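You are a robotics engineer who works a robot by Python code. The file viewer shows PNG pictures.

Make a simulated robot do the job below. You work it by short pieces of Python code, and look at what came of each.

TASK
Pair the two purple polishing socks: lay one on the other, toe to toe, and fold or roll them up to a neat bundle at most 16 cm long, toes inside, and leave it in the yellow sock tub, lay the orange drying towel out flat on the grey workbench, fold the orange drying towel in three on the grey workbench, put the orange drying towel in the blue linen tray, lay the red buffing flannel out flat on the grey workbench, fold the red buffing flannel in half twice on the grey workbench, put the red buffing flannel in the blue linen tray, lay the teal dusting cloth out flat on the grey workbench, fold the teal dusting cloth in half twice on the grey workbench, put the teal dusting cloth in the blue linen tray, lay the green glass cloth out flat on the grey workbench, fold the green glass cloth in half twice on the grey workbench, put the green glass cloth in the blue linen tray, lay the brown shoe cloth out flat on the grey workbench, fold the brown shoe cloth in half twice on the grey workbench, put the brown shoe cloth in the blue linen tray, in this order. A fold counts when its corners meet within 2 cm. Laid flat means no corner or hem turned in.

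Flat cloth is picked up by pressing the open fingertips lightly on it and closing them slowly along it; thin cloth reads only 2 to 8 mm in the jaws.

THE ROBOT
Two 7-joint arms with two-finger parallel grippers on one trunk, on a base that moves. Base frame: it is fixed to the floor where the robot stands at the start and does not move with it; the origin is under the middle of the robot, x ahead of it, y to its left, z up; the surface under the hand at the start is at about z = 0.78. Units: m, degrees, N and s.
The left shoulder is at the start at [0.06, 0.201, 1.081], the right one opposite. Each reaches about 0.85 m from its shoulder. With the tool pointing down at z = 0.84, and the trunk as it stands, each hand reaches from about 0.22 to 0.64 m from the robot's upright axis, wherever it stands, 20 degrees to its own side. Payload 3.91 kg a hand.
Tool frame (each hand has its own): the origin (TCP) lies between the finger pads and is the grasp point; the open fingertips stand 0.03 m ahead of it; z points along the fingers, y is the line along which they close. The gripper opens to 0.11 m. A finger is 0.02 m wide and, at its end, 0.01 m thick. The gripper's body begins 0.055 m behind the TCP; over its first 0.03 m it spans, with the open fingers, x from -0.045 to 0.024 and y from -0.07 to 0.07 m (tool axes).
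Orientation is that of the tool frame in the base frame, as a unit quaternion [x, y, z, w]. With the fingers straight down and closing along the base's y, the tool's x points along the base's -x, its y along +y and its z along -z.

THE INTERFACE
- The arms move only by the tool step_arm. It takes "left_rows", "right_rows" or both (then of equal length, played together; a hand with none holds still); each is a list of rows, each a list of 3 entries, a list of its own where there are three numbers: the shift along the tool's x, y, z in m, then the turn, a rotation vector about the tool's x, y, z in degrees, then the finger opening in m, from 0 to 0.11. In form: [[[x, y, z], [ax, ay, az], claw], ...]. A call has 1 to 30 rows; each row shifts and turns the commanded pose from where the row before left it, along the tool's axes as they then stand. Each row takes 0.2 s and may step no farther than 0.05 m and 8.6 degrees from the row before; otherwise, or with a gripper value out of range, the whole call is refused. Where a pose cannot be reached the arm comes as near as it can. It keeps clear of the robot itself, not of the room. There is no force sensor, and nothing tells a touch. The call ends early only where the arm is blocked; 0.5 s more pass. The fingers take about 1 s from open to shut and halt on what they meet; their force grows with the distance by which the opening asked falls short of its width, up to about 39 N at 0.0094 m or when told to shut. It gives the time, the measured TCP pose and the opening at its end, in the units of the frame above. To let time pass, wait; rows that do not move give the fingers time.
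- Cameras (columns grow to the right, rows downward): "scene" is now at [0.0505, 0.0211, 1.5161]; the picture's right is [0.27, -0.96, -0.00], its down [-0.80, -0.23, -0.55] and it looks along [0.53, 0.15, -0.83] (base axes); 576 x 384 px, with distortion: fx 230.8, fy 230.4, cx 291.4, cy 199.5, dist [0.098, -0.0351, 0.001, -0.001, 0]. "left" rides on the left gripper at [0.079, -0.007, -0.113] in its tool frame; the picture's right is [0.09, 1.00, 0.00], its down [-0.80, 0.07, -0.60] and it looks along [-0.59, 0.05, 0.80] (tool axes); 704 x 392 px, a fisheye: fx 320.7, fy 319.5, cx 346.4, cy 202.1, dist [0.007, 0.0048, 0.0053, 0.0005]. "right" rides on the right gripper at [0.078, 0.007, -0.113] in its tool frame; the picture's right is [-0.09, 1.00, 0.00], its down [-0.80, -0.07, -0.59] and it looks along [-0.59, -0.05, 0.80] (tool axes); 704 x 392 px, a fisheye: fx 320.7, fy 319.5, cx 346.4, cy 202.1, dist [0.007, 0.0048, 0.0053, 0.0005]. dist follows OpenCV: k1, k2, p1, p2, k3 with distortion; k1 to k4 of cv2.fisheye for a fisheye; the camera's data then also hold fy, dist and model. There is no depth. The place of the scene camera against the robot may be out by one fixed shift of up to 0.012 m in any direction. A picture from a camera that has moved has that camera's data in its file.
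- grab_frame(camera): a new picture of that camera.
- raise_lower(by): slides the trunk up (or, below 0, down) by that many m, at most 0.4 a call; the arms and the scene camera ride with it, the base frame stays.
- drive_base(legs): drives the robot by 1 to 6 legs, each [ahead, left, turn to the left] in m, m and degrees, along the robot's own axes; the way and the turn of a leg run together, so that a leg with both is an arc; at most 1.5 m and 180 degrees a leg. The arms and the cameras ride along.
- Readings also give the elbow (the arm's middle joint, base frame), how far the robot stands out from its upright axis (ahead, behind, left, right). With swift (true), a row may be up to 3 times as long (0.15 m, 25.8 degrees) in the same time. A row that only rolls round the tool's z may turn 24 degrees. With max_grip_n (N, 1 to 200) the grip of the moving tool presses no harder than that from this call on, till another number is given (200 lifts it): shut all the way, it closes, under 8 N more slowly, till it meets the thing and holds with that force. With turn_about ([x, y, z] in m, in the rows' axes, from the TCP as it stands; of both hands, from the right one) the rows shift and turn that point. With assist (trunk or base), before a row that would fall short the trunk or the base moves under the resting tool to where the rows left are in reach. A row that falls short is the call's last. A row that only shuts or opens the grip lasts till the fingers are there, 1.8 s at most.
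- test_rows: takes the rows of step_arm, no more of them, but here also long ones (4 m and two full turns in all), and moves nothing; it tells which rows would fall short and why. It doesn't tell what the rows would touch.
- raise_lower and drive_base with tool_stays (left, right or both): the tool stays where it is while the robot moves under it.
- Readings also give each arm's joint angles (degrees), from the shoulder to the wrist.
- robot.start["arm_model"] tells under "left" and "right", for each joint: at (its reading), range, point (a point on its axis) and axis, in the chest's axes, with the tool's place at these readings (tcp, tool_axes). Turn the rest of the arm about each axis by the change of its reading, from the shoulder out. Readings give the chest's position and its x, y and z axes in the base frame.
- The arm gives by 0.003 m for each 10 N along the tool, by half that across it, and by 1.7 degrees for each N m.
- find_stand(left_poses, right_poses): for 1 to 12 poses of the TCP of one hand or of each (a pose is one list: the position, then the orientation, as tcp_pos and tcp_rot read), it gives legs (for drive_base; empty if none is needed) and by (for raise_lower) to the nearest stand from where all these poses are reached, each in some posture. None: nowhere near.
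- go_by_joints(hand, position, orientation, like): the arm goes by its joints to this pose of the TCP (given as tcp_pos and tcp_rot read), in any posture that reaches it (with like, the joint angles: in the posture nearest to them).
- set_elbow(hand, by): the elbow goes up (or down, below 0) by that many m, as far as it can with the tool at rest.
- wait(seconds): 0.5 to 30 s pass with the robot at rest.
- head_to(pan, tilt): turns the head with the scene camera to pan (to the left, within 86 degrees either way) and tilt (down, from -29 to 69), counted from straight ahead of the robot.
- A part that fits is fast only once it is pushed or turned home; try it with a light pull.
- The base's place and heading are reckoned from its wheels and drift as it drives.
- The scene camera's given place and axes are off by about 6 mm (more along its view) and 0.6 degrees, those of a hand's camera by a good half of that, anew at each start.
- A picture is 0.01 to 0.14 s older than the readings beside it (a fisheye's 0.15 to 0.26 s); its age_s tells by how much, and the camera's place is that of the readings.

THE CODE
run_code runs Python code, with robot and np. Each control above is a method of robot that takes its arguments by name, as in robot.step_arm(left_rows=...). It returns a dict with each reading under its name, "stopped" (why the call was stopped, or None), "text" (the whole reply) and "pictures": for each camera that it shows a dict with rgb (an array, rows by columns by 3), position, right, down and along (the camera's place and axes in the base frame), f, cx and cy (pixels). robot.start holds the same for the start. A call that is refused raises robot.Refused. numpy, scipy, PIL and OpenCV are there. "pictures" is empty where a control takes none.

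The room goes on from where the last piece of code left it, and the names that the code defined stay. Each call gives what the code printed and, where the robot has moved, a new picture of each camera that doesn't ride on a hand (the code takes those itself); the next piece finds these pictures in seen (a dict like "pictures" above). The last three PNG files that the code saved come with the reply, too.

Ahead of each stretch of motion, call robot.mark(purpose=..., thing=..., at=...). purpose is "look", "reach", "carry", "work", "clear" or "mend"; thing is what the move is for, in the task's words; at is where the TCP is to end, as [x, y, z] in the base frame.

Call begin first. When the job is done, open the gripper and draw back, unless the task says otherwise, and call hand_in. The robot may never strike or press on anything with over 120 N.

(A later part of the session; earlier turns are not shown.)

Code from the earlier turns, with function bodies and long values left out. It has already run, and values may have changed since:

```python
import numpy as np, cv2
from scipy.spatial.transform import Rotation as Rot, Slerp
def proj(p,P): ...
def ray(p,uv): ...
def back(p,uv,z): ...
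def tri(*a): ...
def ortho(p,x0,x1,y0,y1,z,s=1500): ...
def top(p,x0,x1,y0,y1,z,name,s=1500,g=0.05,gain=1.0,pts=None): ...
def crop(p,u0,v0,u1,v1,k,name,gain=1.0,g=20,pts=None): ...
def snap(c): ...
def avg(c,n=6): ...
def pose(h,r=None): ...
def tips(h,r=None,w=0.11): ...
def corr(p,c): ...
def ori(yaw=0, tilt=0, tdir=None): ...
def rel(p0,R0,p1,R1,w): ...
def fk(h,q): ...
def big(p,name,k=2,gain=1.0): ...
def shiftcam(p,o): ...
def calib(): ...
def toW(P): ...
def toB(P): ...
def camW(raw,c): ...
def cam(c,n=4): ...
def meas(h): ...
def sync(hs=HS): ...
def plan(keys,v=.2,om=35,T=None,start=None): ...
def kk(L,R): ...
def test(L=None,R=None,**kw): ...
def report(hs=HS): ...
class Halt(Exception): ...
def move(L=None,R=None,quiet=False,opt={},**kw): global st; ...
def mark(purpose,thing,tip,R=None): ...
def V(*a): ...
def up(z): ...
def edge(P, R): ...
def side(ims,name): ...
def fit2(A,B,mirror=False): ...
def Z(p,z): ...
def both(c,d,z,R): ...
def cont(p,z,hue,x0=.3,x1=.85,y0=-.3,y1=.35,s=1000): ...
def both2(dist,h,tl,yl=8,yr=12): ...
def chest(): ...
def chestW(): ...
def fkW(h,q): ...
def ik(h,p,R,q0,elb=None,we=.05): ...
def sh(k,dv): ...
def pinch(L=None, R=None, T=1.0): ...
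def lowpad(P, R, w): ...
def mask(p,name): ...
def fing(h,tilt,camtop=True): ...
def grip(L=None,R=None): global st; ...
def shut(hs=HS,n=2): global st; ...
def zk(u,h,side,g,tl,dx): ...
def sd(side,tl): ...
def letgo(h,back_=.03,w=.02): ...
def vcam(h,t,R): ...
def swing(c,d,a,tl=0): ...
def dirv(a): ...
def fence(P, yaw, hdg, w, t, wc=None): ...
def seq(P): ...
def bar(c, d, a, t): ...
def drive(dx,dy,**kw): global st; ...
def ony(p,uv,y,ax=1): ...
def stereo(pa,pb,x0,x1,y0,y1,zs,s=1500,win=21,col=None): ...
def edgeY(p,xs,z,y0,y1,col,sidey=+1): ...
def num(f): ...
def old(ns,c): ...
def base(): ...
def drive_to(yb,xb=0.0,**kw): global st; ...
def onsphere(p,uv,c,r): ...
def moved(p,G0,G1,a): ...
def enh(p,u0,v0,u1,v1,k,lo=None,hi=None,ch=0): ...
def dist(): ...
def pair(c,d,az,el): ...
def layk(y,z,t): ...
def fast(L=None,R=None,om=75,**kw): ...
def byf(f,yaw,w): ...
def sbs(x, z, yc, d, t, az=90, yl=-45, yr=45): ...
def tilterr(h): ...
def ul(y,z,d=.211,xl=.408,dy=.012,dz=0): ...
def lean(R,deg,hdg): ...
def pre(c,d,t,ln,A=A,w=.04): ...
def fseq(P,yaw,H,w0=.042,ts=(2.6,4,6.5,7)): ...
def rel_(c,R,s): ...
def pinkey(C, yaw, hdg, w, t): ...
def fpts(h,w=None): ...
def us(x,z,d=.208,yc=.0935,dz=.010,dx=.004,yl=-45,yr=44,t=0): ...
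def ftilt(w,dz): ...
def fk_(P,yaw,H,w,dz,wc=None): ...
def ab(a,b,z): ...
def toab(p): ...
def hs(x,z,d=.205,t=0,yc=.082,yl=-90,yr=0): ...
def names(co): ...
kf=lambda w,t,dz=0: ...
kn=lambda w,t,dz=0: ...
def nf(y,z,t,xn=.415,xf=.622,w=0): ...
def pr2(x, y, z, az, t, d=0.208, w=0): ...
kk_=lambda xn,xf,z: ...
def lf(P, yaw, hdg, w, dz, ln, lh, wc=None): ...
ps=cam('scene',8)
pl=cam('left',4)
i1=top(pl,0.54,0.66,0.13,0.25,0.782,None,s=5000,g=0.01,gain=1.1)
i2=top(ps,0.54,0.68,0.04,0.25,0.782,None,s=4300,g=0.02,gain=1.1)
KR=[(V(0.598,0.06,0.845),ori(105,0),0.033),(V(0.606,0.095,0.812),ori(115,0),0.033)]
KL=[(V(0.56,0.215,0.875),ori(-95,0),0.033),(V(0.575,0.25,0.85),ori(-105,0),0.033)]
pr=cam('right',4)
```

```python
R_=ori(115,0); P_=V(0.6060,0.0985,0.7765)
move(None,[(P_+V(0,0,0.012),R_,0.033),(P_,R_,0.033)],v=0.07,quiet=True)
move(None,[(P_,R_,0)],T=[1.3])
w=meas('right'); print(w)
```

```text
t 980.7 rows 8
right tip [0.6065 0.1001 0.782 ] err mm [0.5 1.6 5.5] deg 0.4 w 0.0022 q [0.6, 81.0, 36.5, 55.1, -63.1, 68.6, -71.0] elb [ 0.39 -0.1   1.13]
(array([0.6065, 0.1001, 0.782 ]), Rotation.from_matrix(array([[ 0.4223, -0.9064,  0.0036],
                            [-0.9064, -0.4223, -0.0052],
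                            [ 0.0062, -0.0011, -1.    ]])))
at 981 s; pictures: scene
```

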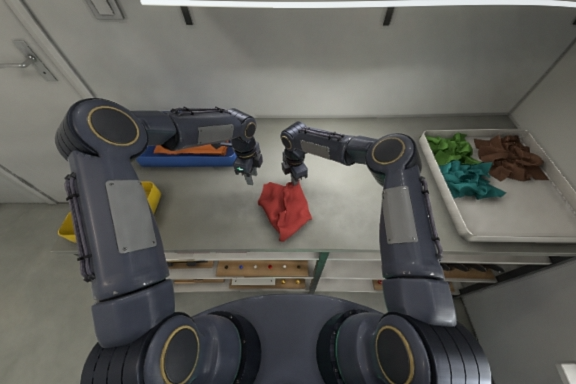

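```python
KR=[(V(0.606,0.09,0.80),ori(112,0),0),(V(0.60,0.05,0.81),ori(100,0),0),(V(0.595,0.025,0.81),ori(92,0),0)]
KL=[(V(0.578,0.245,0.845),ori(-107,0),0.033),(V(0.585,0.215,0.825),ori(-112,0),0.033),(V(0.588,0.19,0.812),ori(-115,0),0.033)]
if test(KL,KR,v=0.1): move(KL,KR,v=0.1)
pl=cam('left',4); big(pl,'a.png',2)
top(pl,0.53,0.67,0.11,0.25,0.782,'b.png',s=5000,g=0.01,gain=1.1)
```

```text
test 6 every row is in reach
t 982.3 rows 6
left tip [0.5868 0.1889 0.8111] err mm [-1.2 -1.1 -0.9] deg 0.1 w 0.0328 q [-0.8, 68.1, 22.0, 66.7, -47.4, 61.0, -76.1] elb [0.37 0.36 1.2 ]
right tip [0.5942 0.0245 0.8107] err mm [-0.8 -0.5  0.7] deg 0.4 w 0.0022 q [8.6, 70.1, 35.0, 67.0, -59.9, 66.5, -51.1] elb [ 0.37 -0.17  1.17]
at 982 s; pictures: scene, a.png, b.png
```

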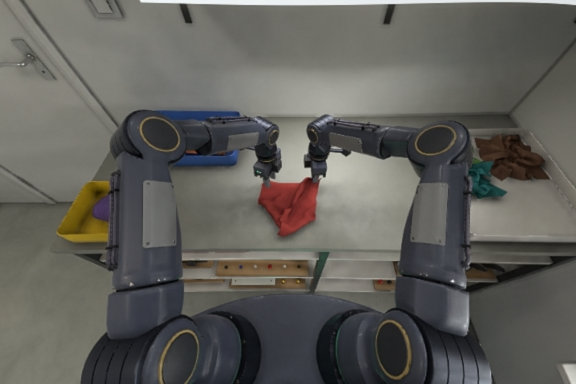

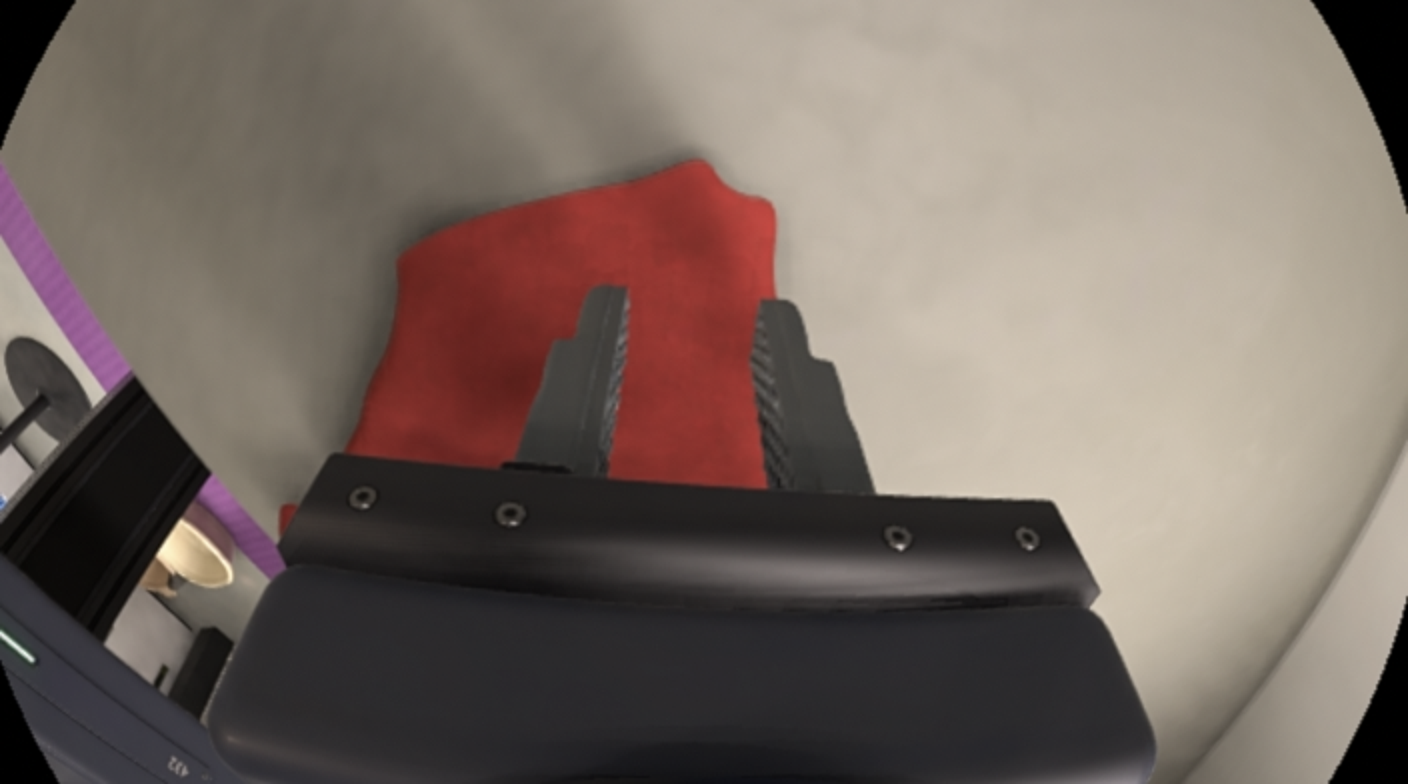

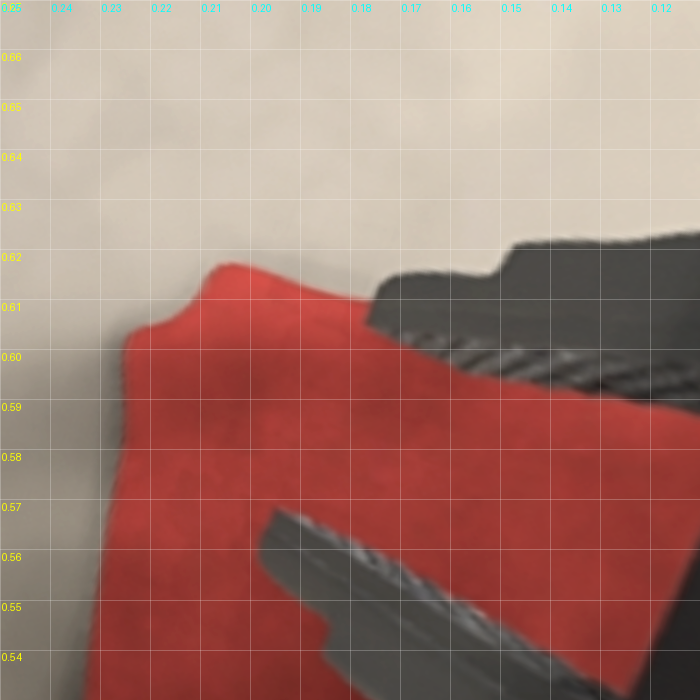

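```python
R_=ori(-103,0); P_=V(0.5965,0.1990,0.7765)
move([(P_+V(0,0,0.012),R_,0.033),(P_,R_,0.033)],None,v=0.07,quiet=True)
move([(P_,R_,0)],None,T=[1.3])
```

```text
t 991.9 rows 8
left tip [0.5964 0.1992 0.7811] err mm [-0.1  0.2  4.6] deg 0.2 w 0.0019 q [-0.5, 71.7, 18.9, 63.2, -45.8, 58.6, -66.8] elb [0.38 0.36 1.18]
at 992 s; pictures: scene
```

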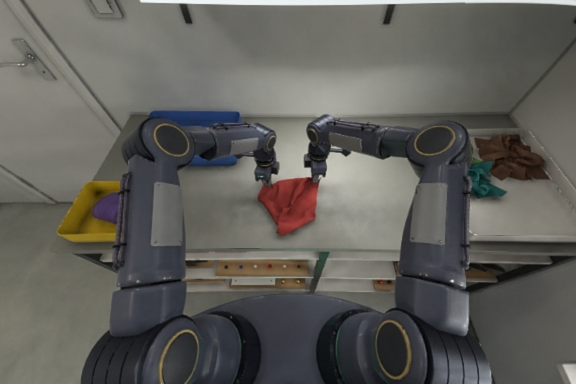

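```python
def two(x,z,t=0,d=0.215,yc=0.12,w=0,toe=0):
    Q=Rot.from_rotvec([0,-np.radians(toe),0])
    return (V(x,yc+d/2,z),ori(-90,t,0)*Q,w),(V(x,yc-d/2,z),ori(90,t,0)*Q,w)
def unz(KK): return [k[0] for k in KK],[k[1] for k in KK]
print(two(0.5,0.9,0,toe=20)[0][1].as_matrix()[:,2])
KK=[two(0.585,0.83,0,0.19),two(0.53,0.93,8,0.212,toe=4),two(0.44,1.03,20,toe=10),two(0.37,1.055,25,toe=14),two(0.315,1.04,25,toe=14),two(0.305,0.97,15,toe=12)]
KL,KR=unz(KK); test(KL,KR,v=0.22)
KK2=[two(0.36,0.90,3,toe=6),two(0.45,0.85,-8),two(0.55,0.812,-12),two(0.62,0.795,-8)]
a,b=unz(KK+KK2); test(a,b,v=0.25)
```

```text
[ 0.     -0.342  -0.9397]
test 15 every row is in reach
test 24 every row is in reach
at 992 s; pictures: scene
```

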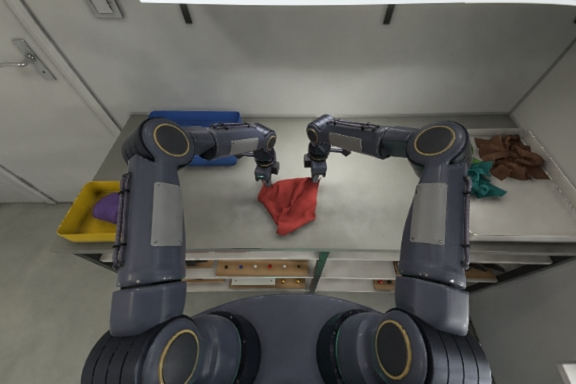

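```python
mark('mend','red buffing flannel',V(0.62,0.12,0.79),ori(-90,0))
move(KL,KR,v=0.22)
ps=cam('scene',8); crop(ps,200,170,380,320,6,'a.png',gain=1.2)
pl=cam('left',4); big(pl,'b.png',2)
pr=cam('right',4); big(pr,'c.png',2)
```

```text
t 995.6 rows 15
left tip [0.3033 0.2258 0.97  ] err mm [-1.7 -1.7 -0. ] deg 0.8 w 0.0019 q [12.4, 2.5, 35.9, 141.2, -28.9, 28.4, -46.3] elb [0.07 0.44 1.4 ]
right tip [0.3039 0.0145 0.9717] err mm [-1.1  2.   1.7] deg 0.5 w 0.0022 q [43.3, 5.7, 69.4, 140.8, -36.3, 31.6, -38.5] elb [ 0.09 -0.22  1.39]
at 998 s; pictures: scene, a.png, b.png, c.png
```

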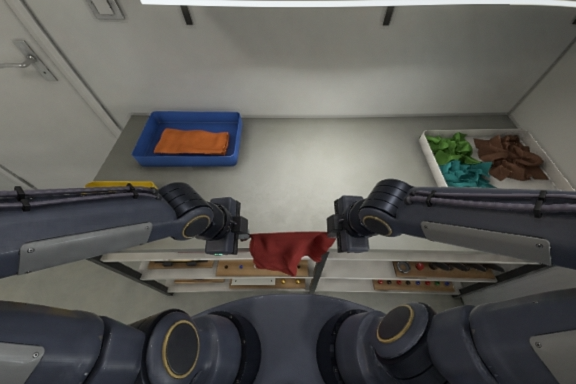

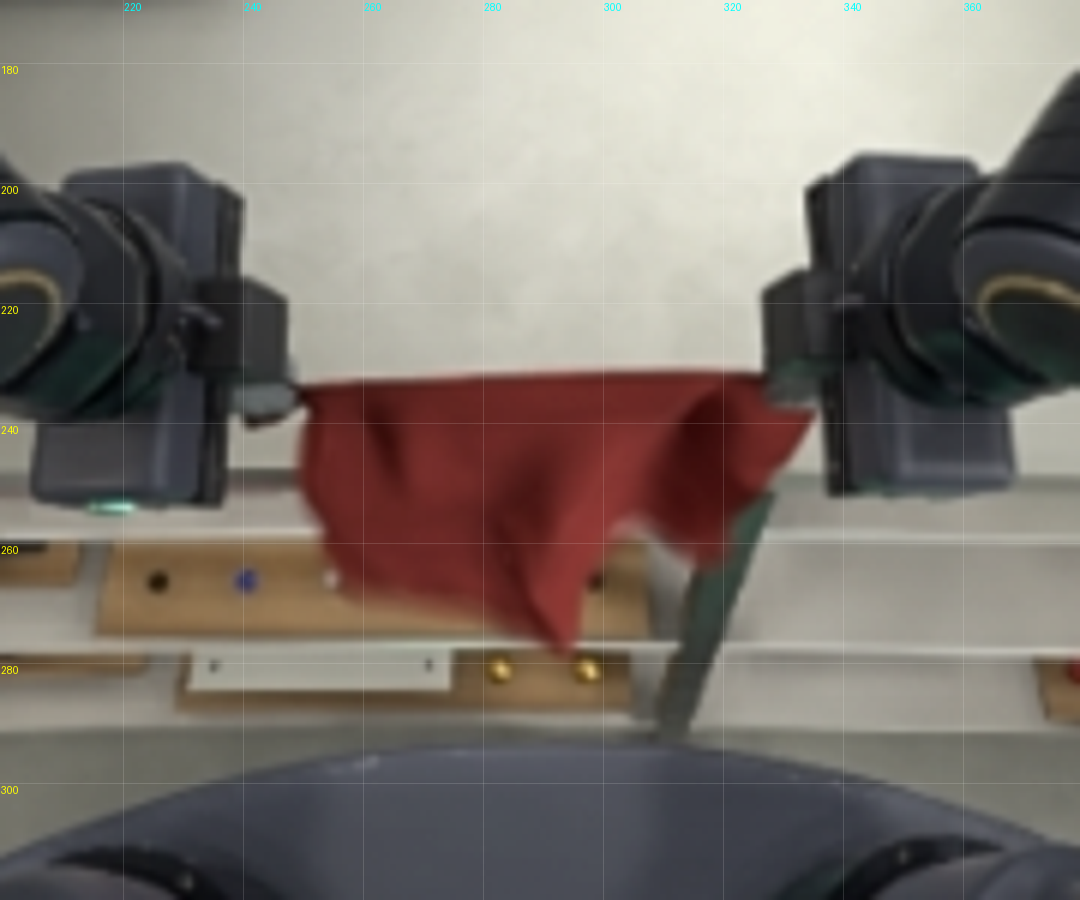

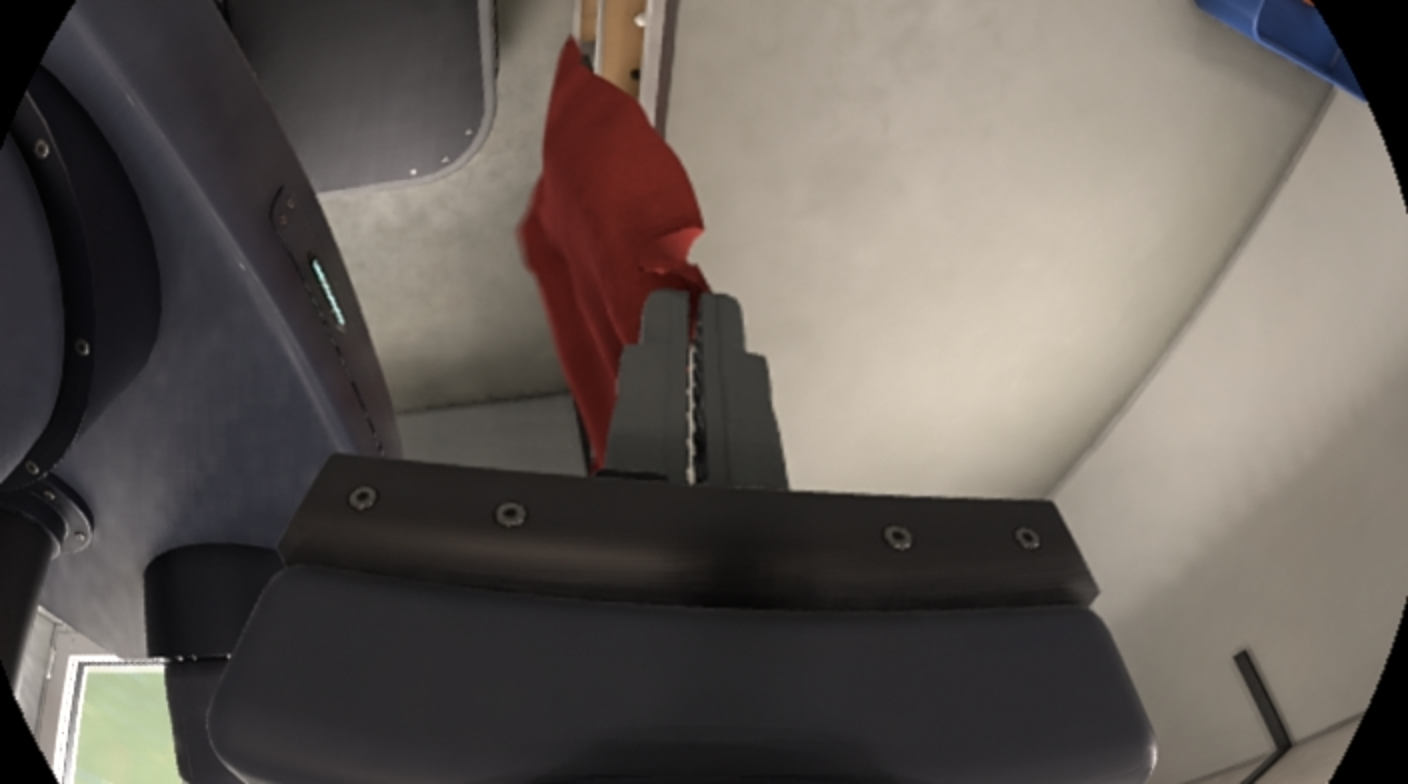

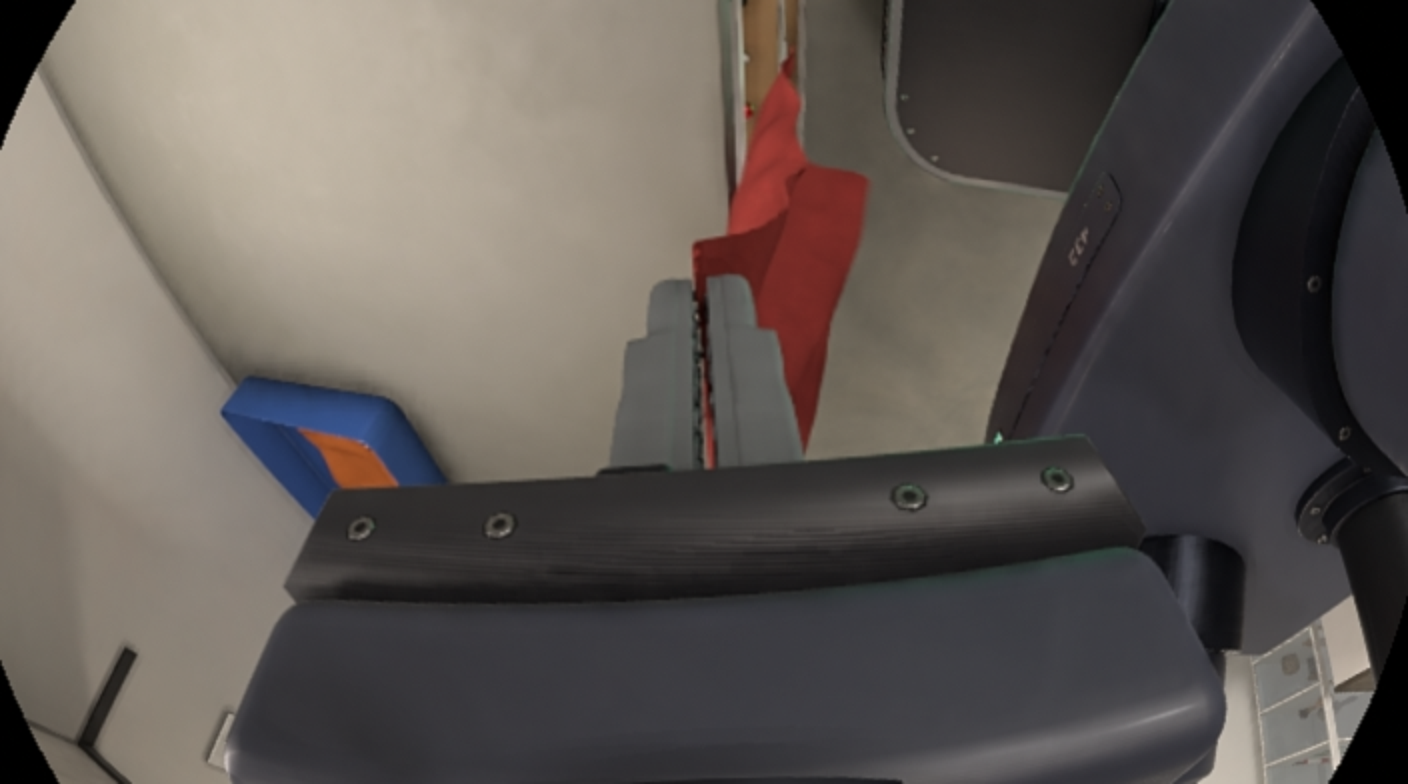

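```python
KK=[two(0.325,0.90,6,toe=8),two(0.385,0.85,0,toe=3),two(0.47,0.825,-6),two(0.56,0.805,-6),two(0.622,0.79,-2)]
KL,KR=unz(KK)
if test(KL,KR,v=0.18): move(KL,KR,v=0.18)
ps=cam('scene',8); top(ps,0.32,0.70,-0.07,0.31,0.782,'a.png',s=2400,g=0.05,gain=1.1)
pl=cam('left',4); big(pl,'b.png',2)
pr=cam('right',4); big(pr,'c.png',2)
```

```text
test 13 every row is in reach
t 1000.5 rows 13
left tip [0.6202 0.2264 0.791 ] err mm [-1.8 -1.1  1. ] deg 0.8 w 0.0019 q [3.1, 73.9, 23.2, 54.8, -46.4, 65.7, -60.4] elb [0.38 0.37 1.16]
right tip [0.6217 0.0149 0.7918] err mm [-0.3  2.4  1.8] deg 0.4 w 0.0022 q [8.4, 76.9, 36.6, 54.7, -60.1, 71.2, -56.1] elb [ 0.38 -0.15  1.14]
at 1001 s; pictures: scene, a.png, b.png, c.png
```

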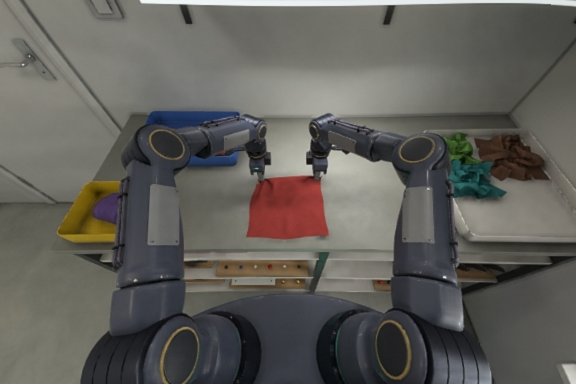

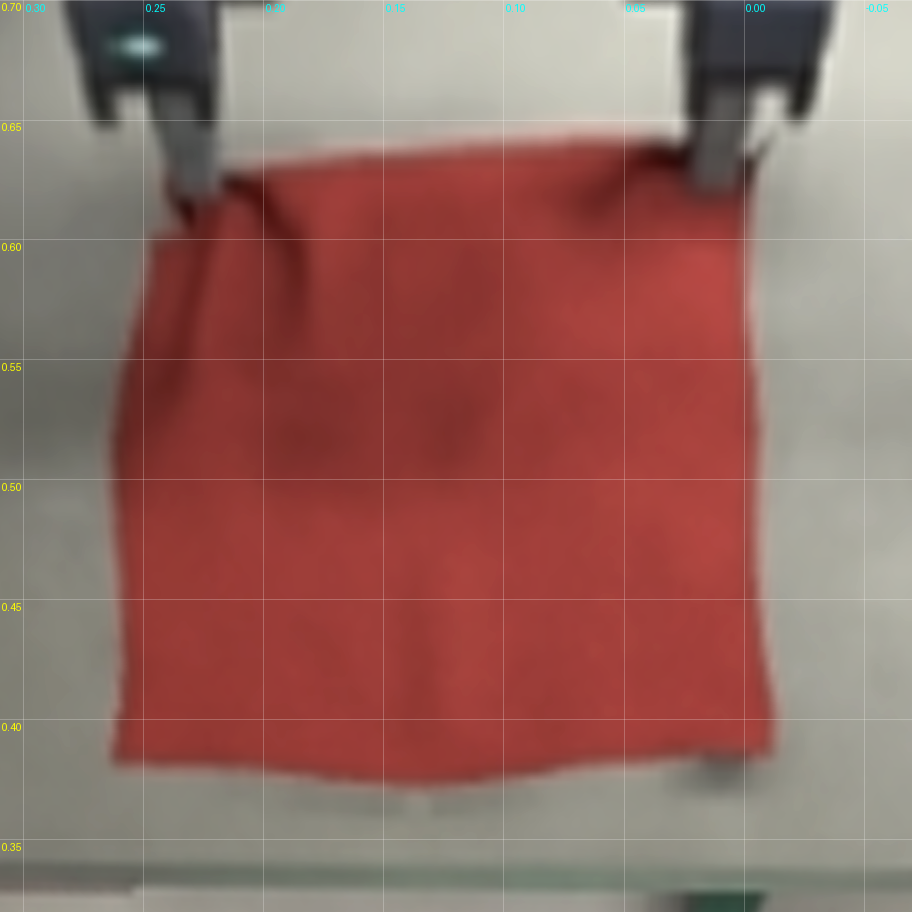

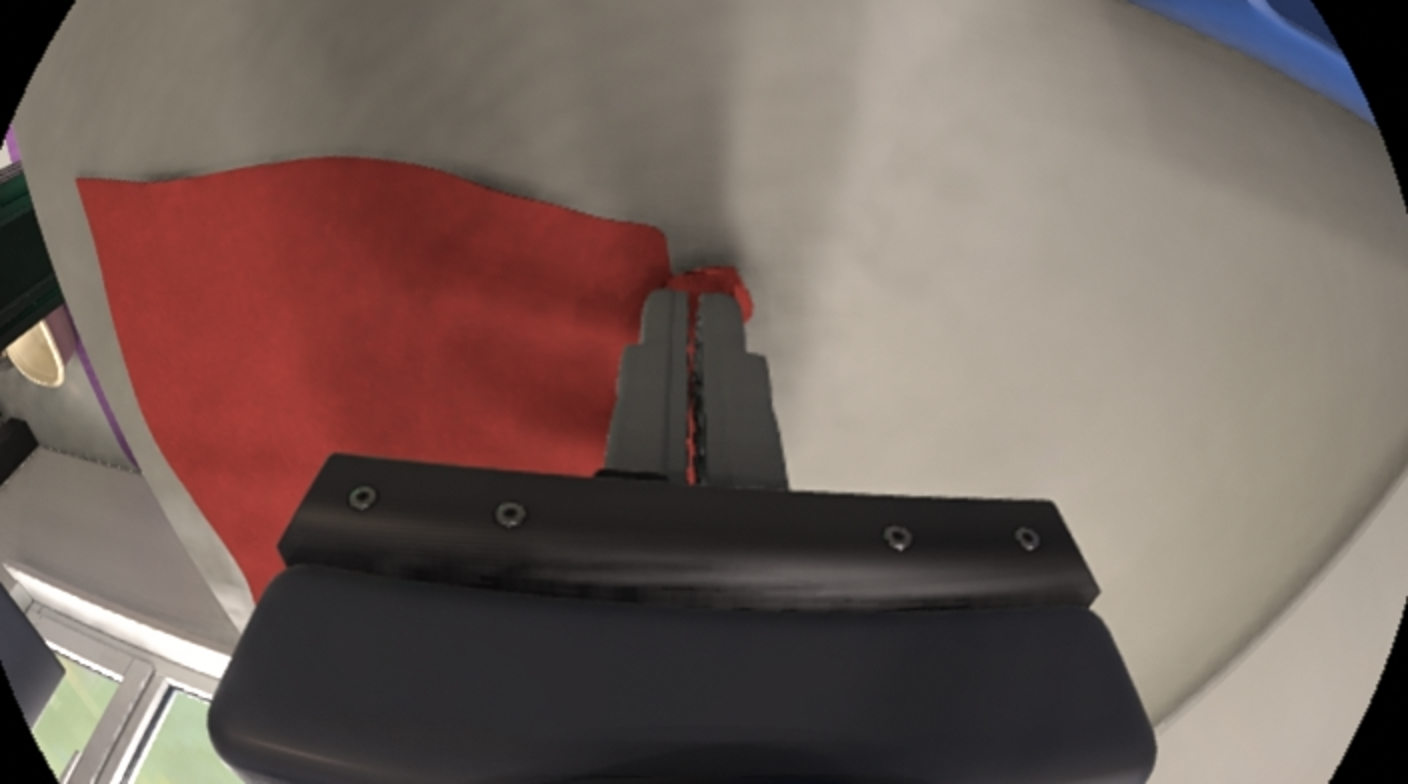

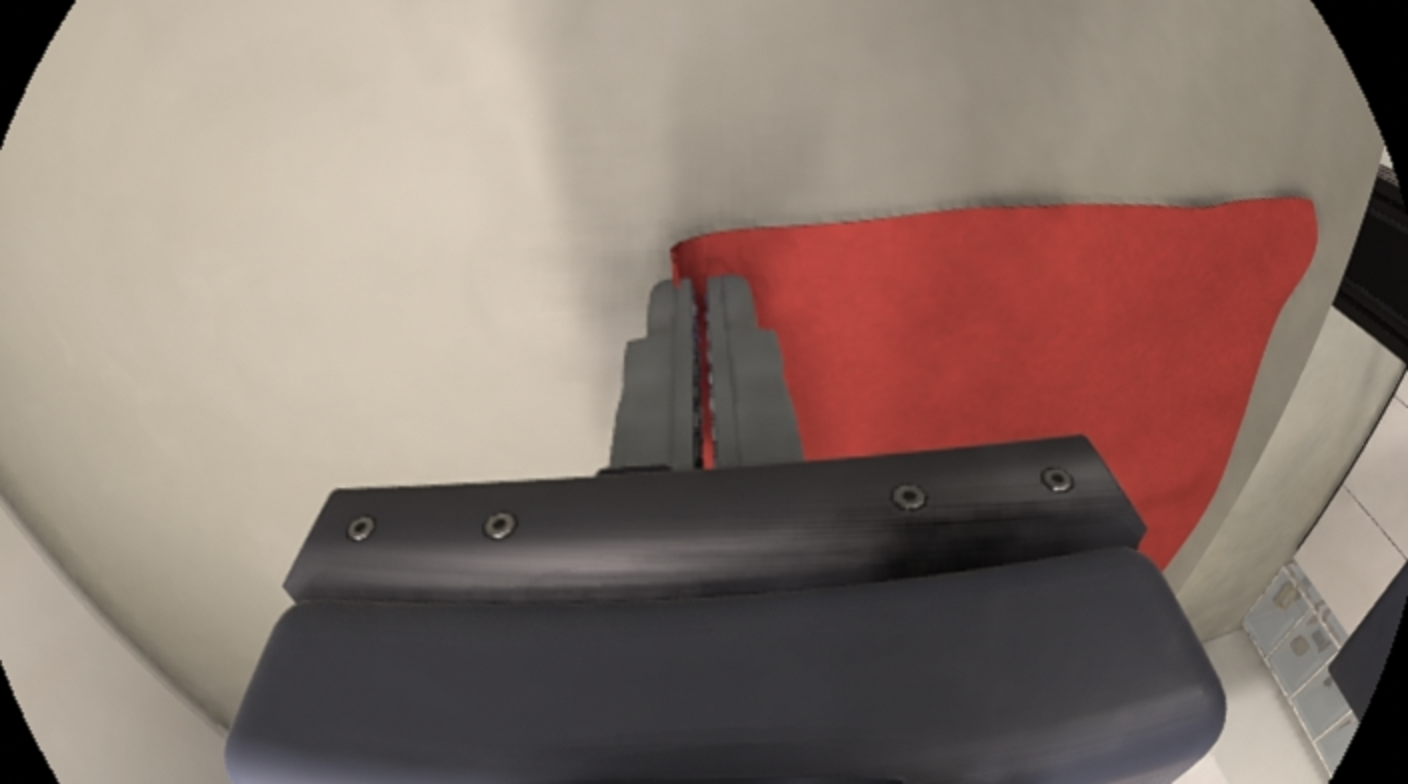

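```python
crop(pl,290,95,400,185,9,'a.png',gain=1.5)
crop(pr,300,95,410,185,9,'b.png',gain=1.5)
crop(ps,240,160,340,210,12,'c.png',gain=1.3)
```

```text
at 1001 s; pictures: a.png, b.png, c.png
```

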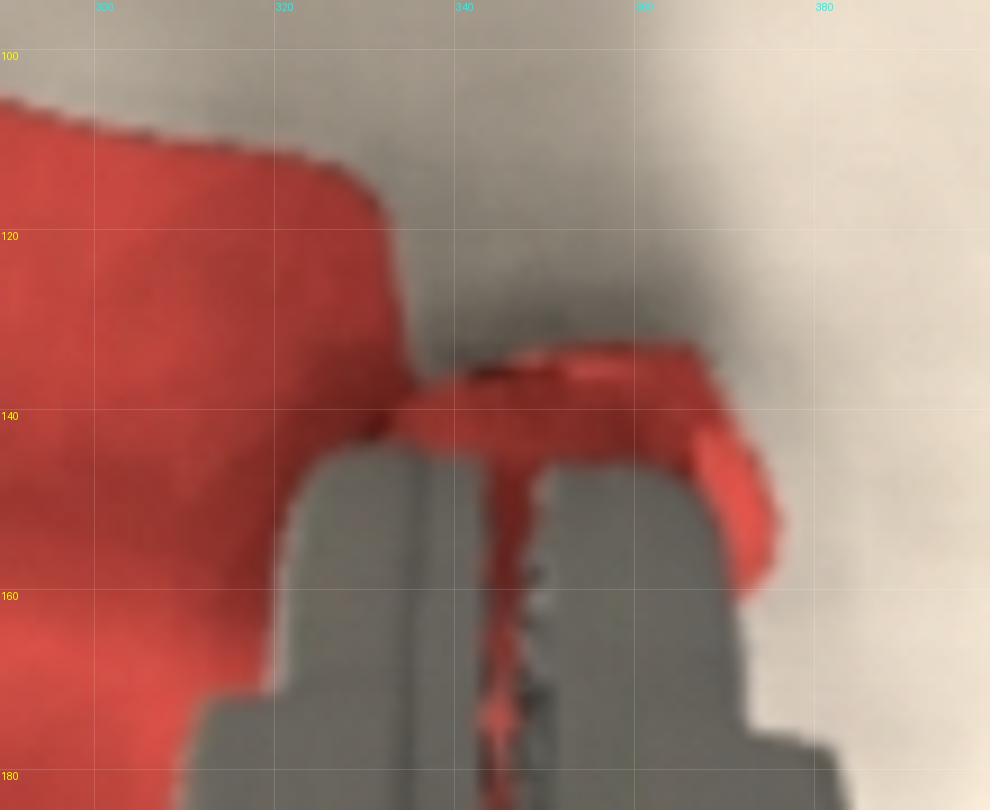

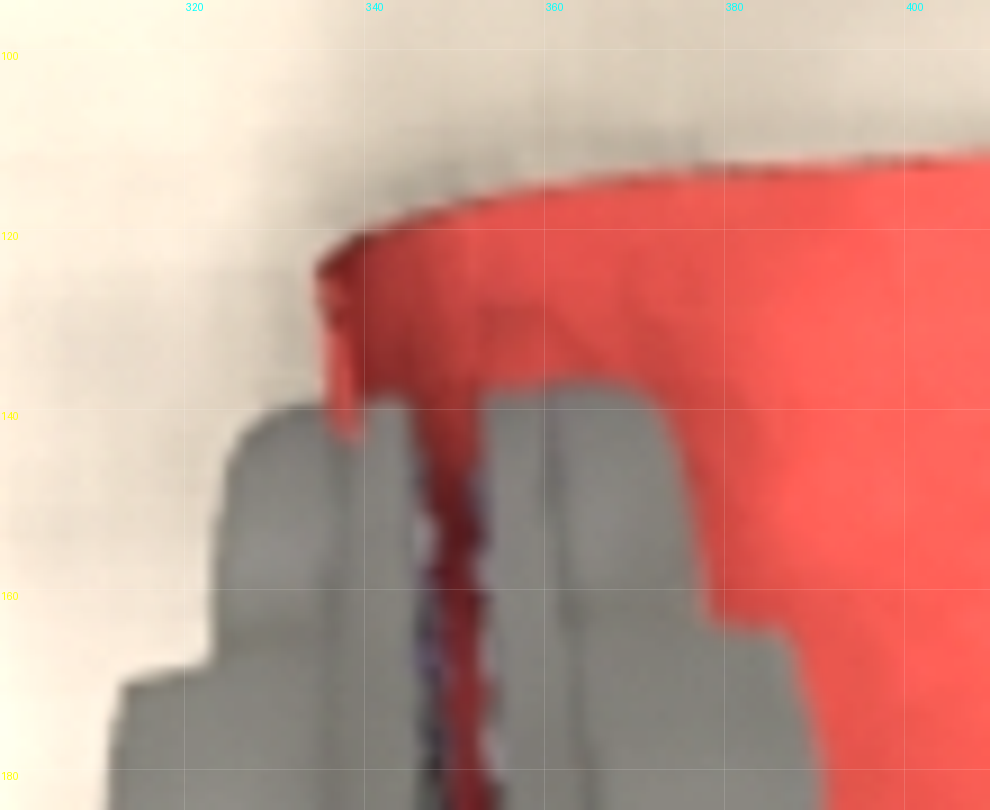

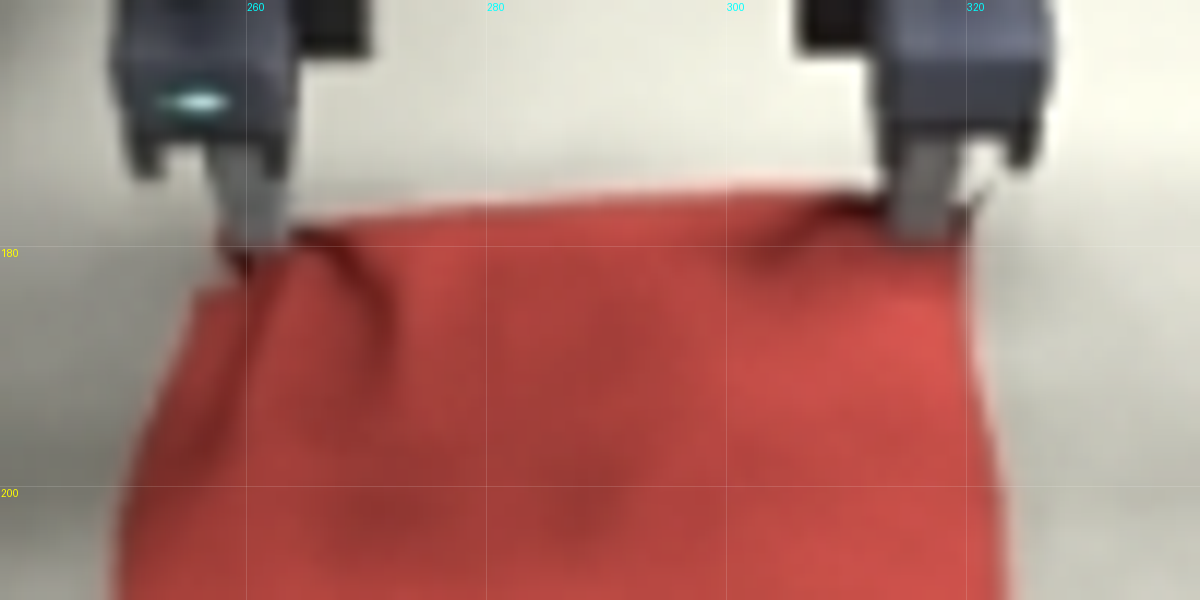

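```python
R_=ori(-90,0)
move([(V(0.622,0.236,0.784),R_,0),(V(0.621,0.237,0.7785),R_,0)],None,v=0.05,quiet=True)
move([(V(0.640,0.239,0.7785),R_,0.038)],None,T=[0.9],quiet=True)
move([(V(0.640,0.24,0.795),R_,0.038),(V(0.635,0.24,0.815),R_,0.038)],None,v=0.08)
pl=cam('left',4); big(pl,'a.png',2)
top(pl,0.55,0.69,0.16,0.30,0.782,'b.png',s=5000,g=0.01,gain=1.3)
ps=cam('scene',8); crop(ps,240,160,340,210,12,'c.png',gain=1.3)
```

```text
t 1004.4 rows 4
left tip [0.6353 0.2407 0.8152] err mm [0.3 0.7 0.2] deg 0.5 w 0.0378 q [3.8, 71.2, 24.1, 54.6, -47.4, 66.6, -61.4] elb [0.38 0.38 1.17]
at 1004 s; pictures: scene, a.png, b.png, c.png
```

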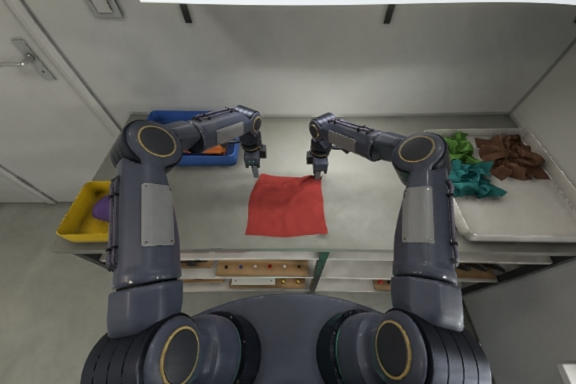

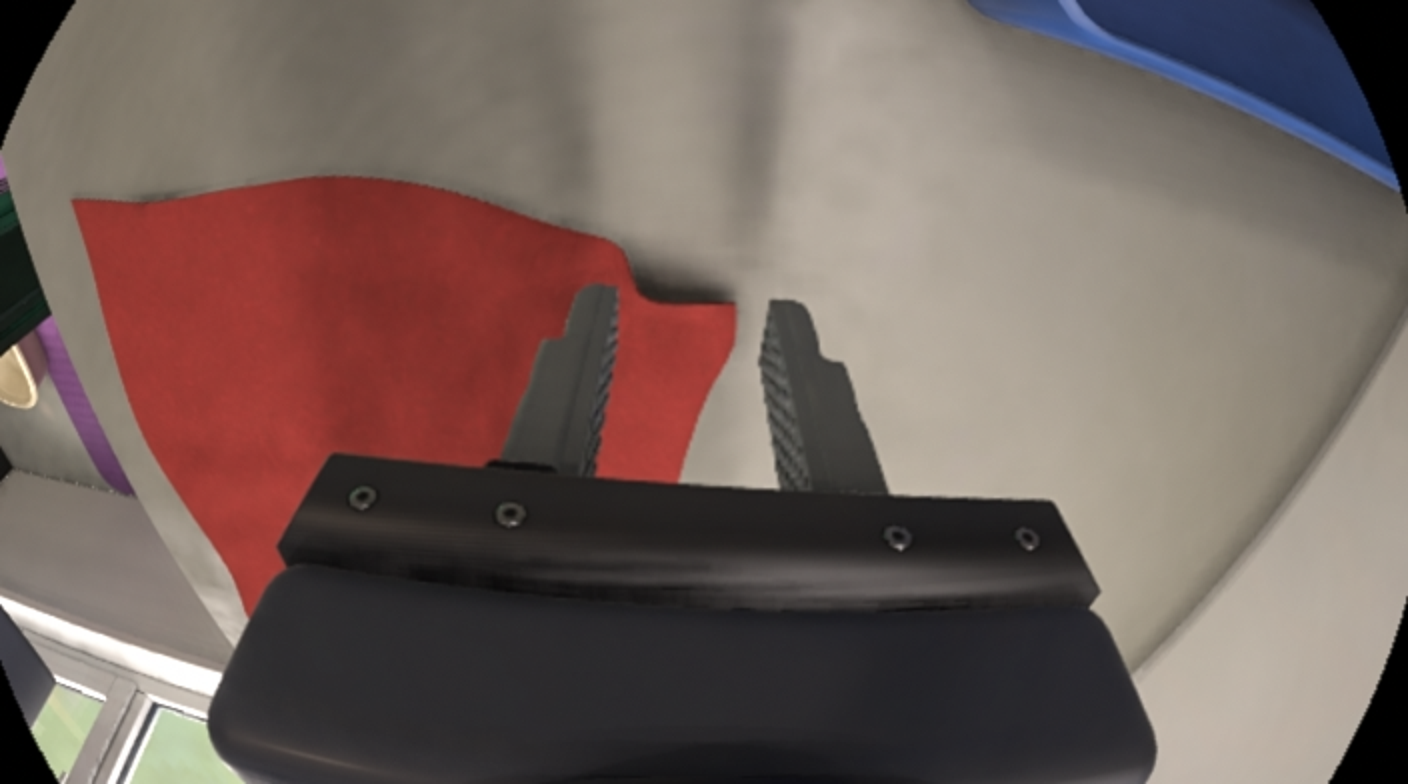

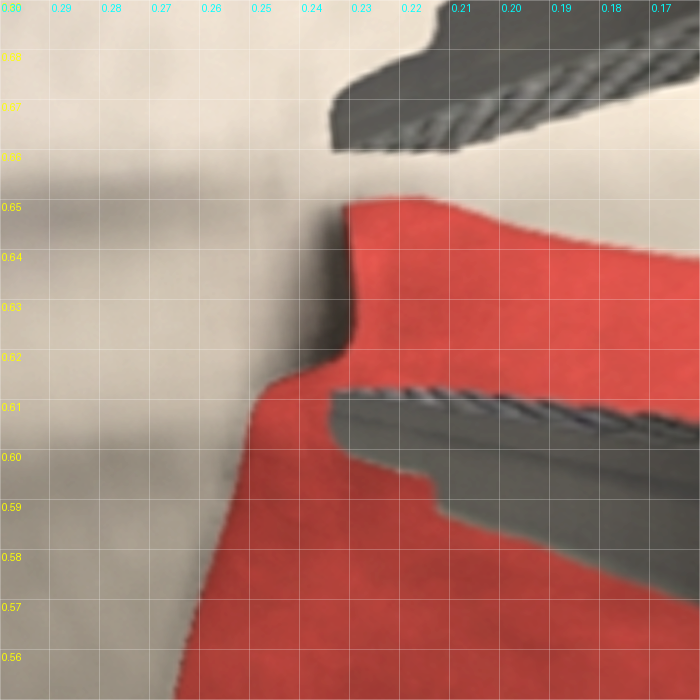

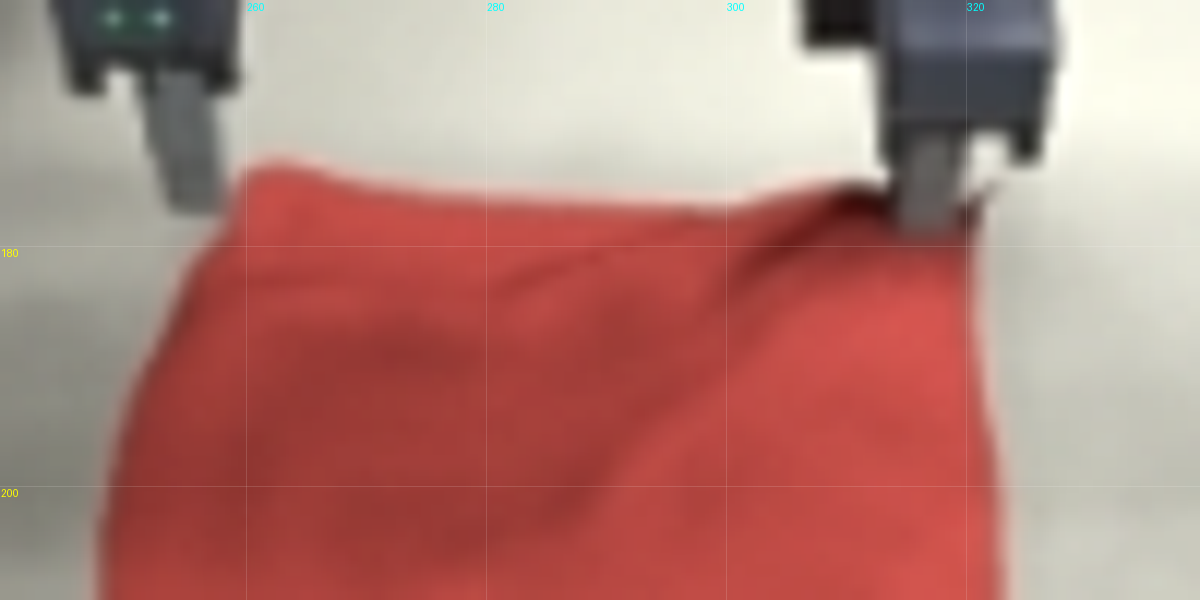

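```python
crop(pl,290,100,400,190,9,'a.png',gain=1.6)
crop(ps,250,165,280,195,28,'b.png',gain=1.3)
print(tri((pl,(367.5,152)),(ps,(259.5,174))))
print(tri((pl,(322,149)),(ps,(258.5,179.5))))
print(tri((pl,(309,121)),(ps,(255.5,182))))
print(back(pl,(37,100),0.781), back(ps,(246,234),0.781))
```

```text
(array([0.6474, 0.2339, 0.7851]), [0.002, 0.002])
(array([0.619 , 0.235 , 0.7868]), [0.0027, 0.0027])
(array([0.6109, 0.2482, 0.7793]), [0.0009, 0.0009])
[0.3905 0.2667 0.781 ] [0.3905 0.2628 0.781 ]
at 1004 s; pictures: a.png, b.png
```

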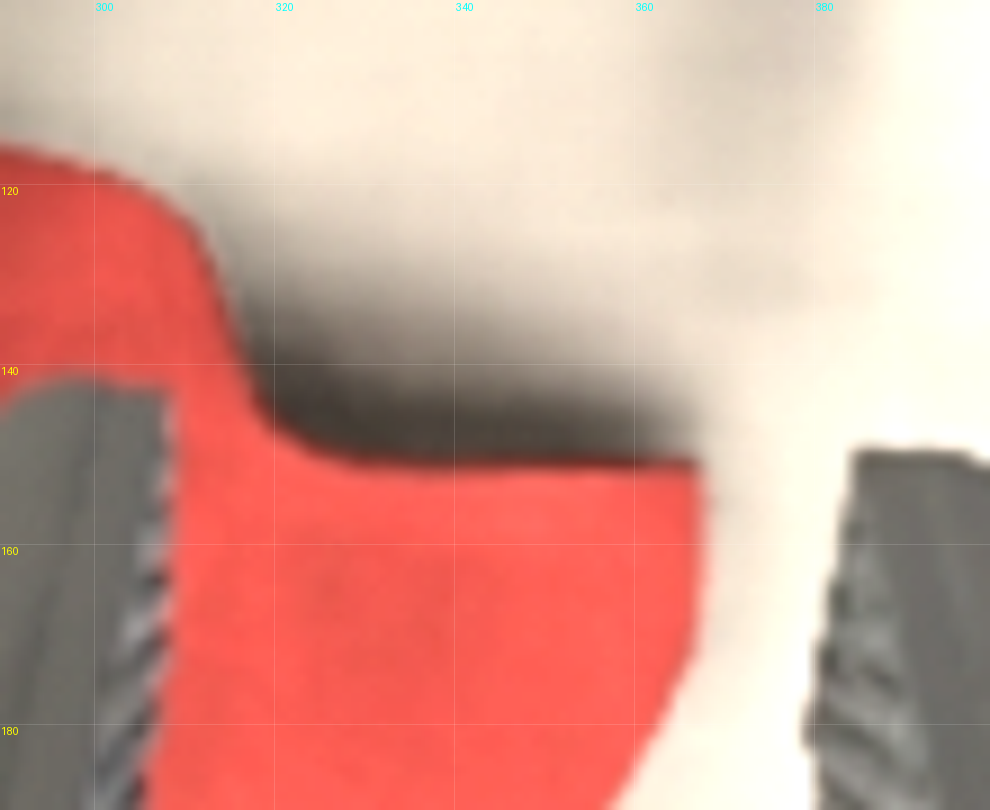

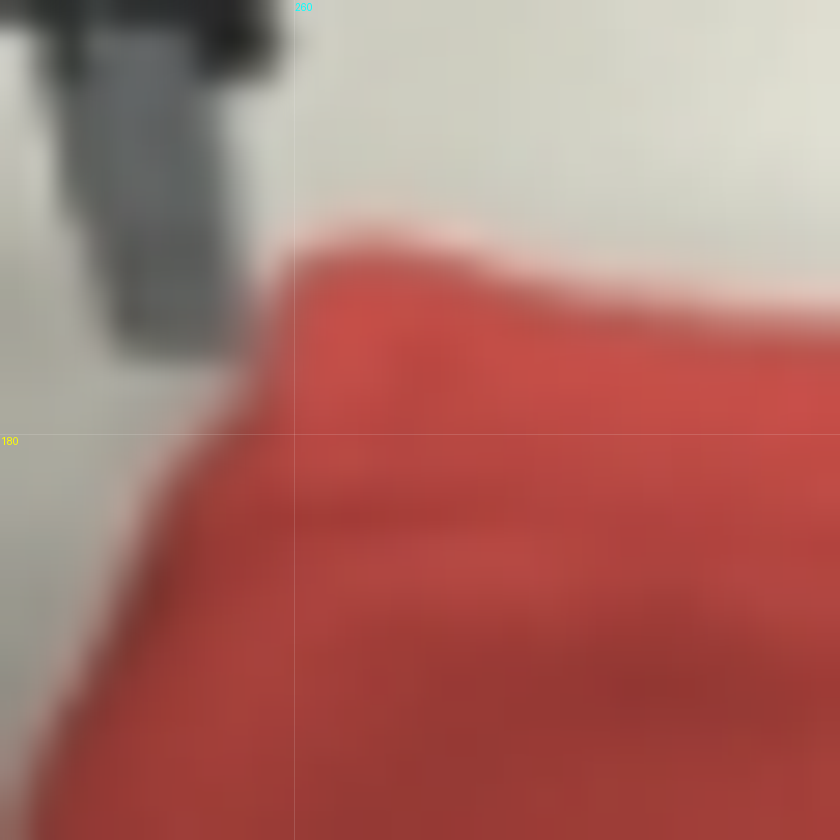

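```python
top(ps,0.34,0.70,-0.05,0.31,0.782,'a.png',s=2600,g=0.02,gain=1.2)
pr=cam('right',4)
i1=top(pl,0.34,0.70,0.12,0.31,0.781,None,s=2600,g=0.02,gain=1.2); i2=top(pr,0.34,0.70,-0.05,0.14,0.781,None,s=2600,g=0.02,gain=1.2)
side([i1,i2],'b.png')
```

```text
at 1004 s; pictures: a.png, b.png
```

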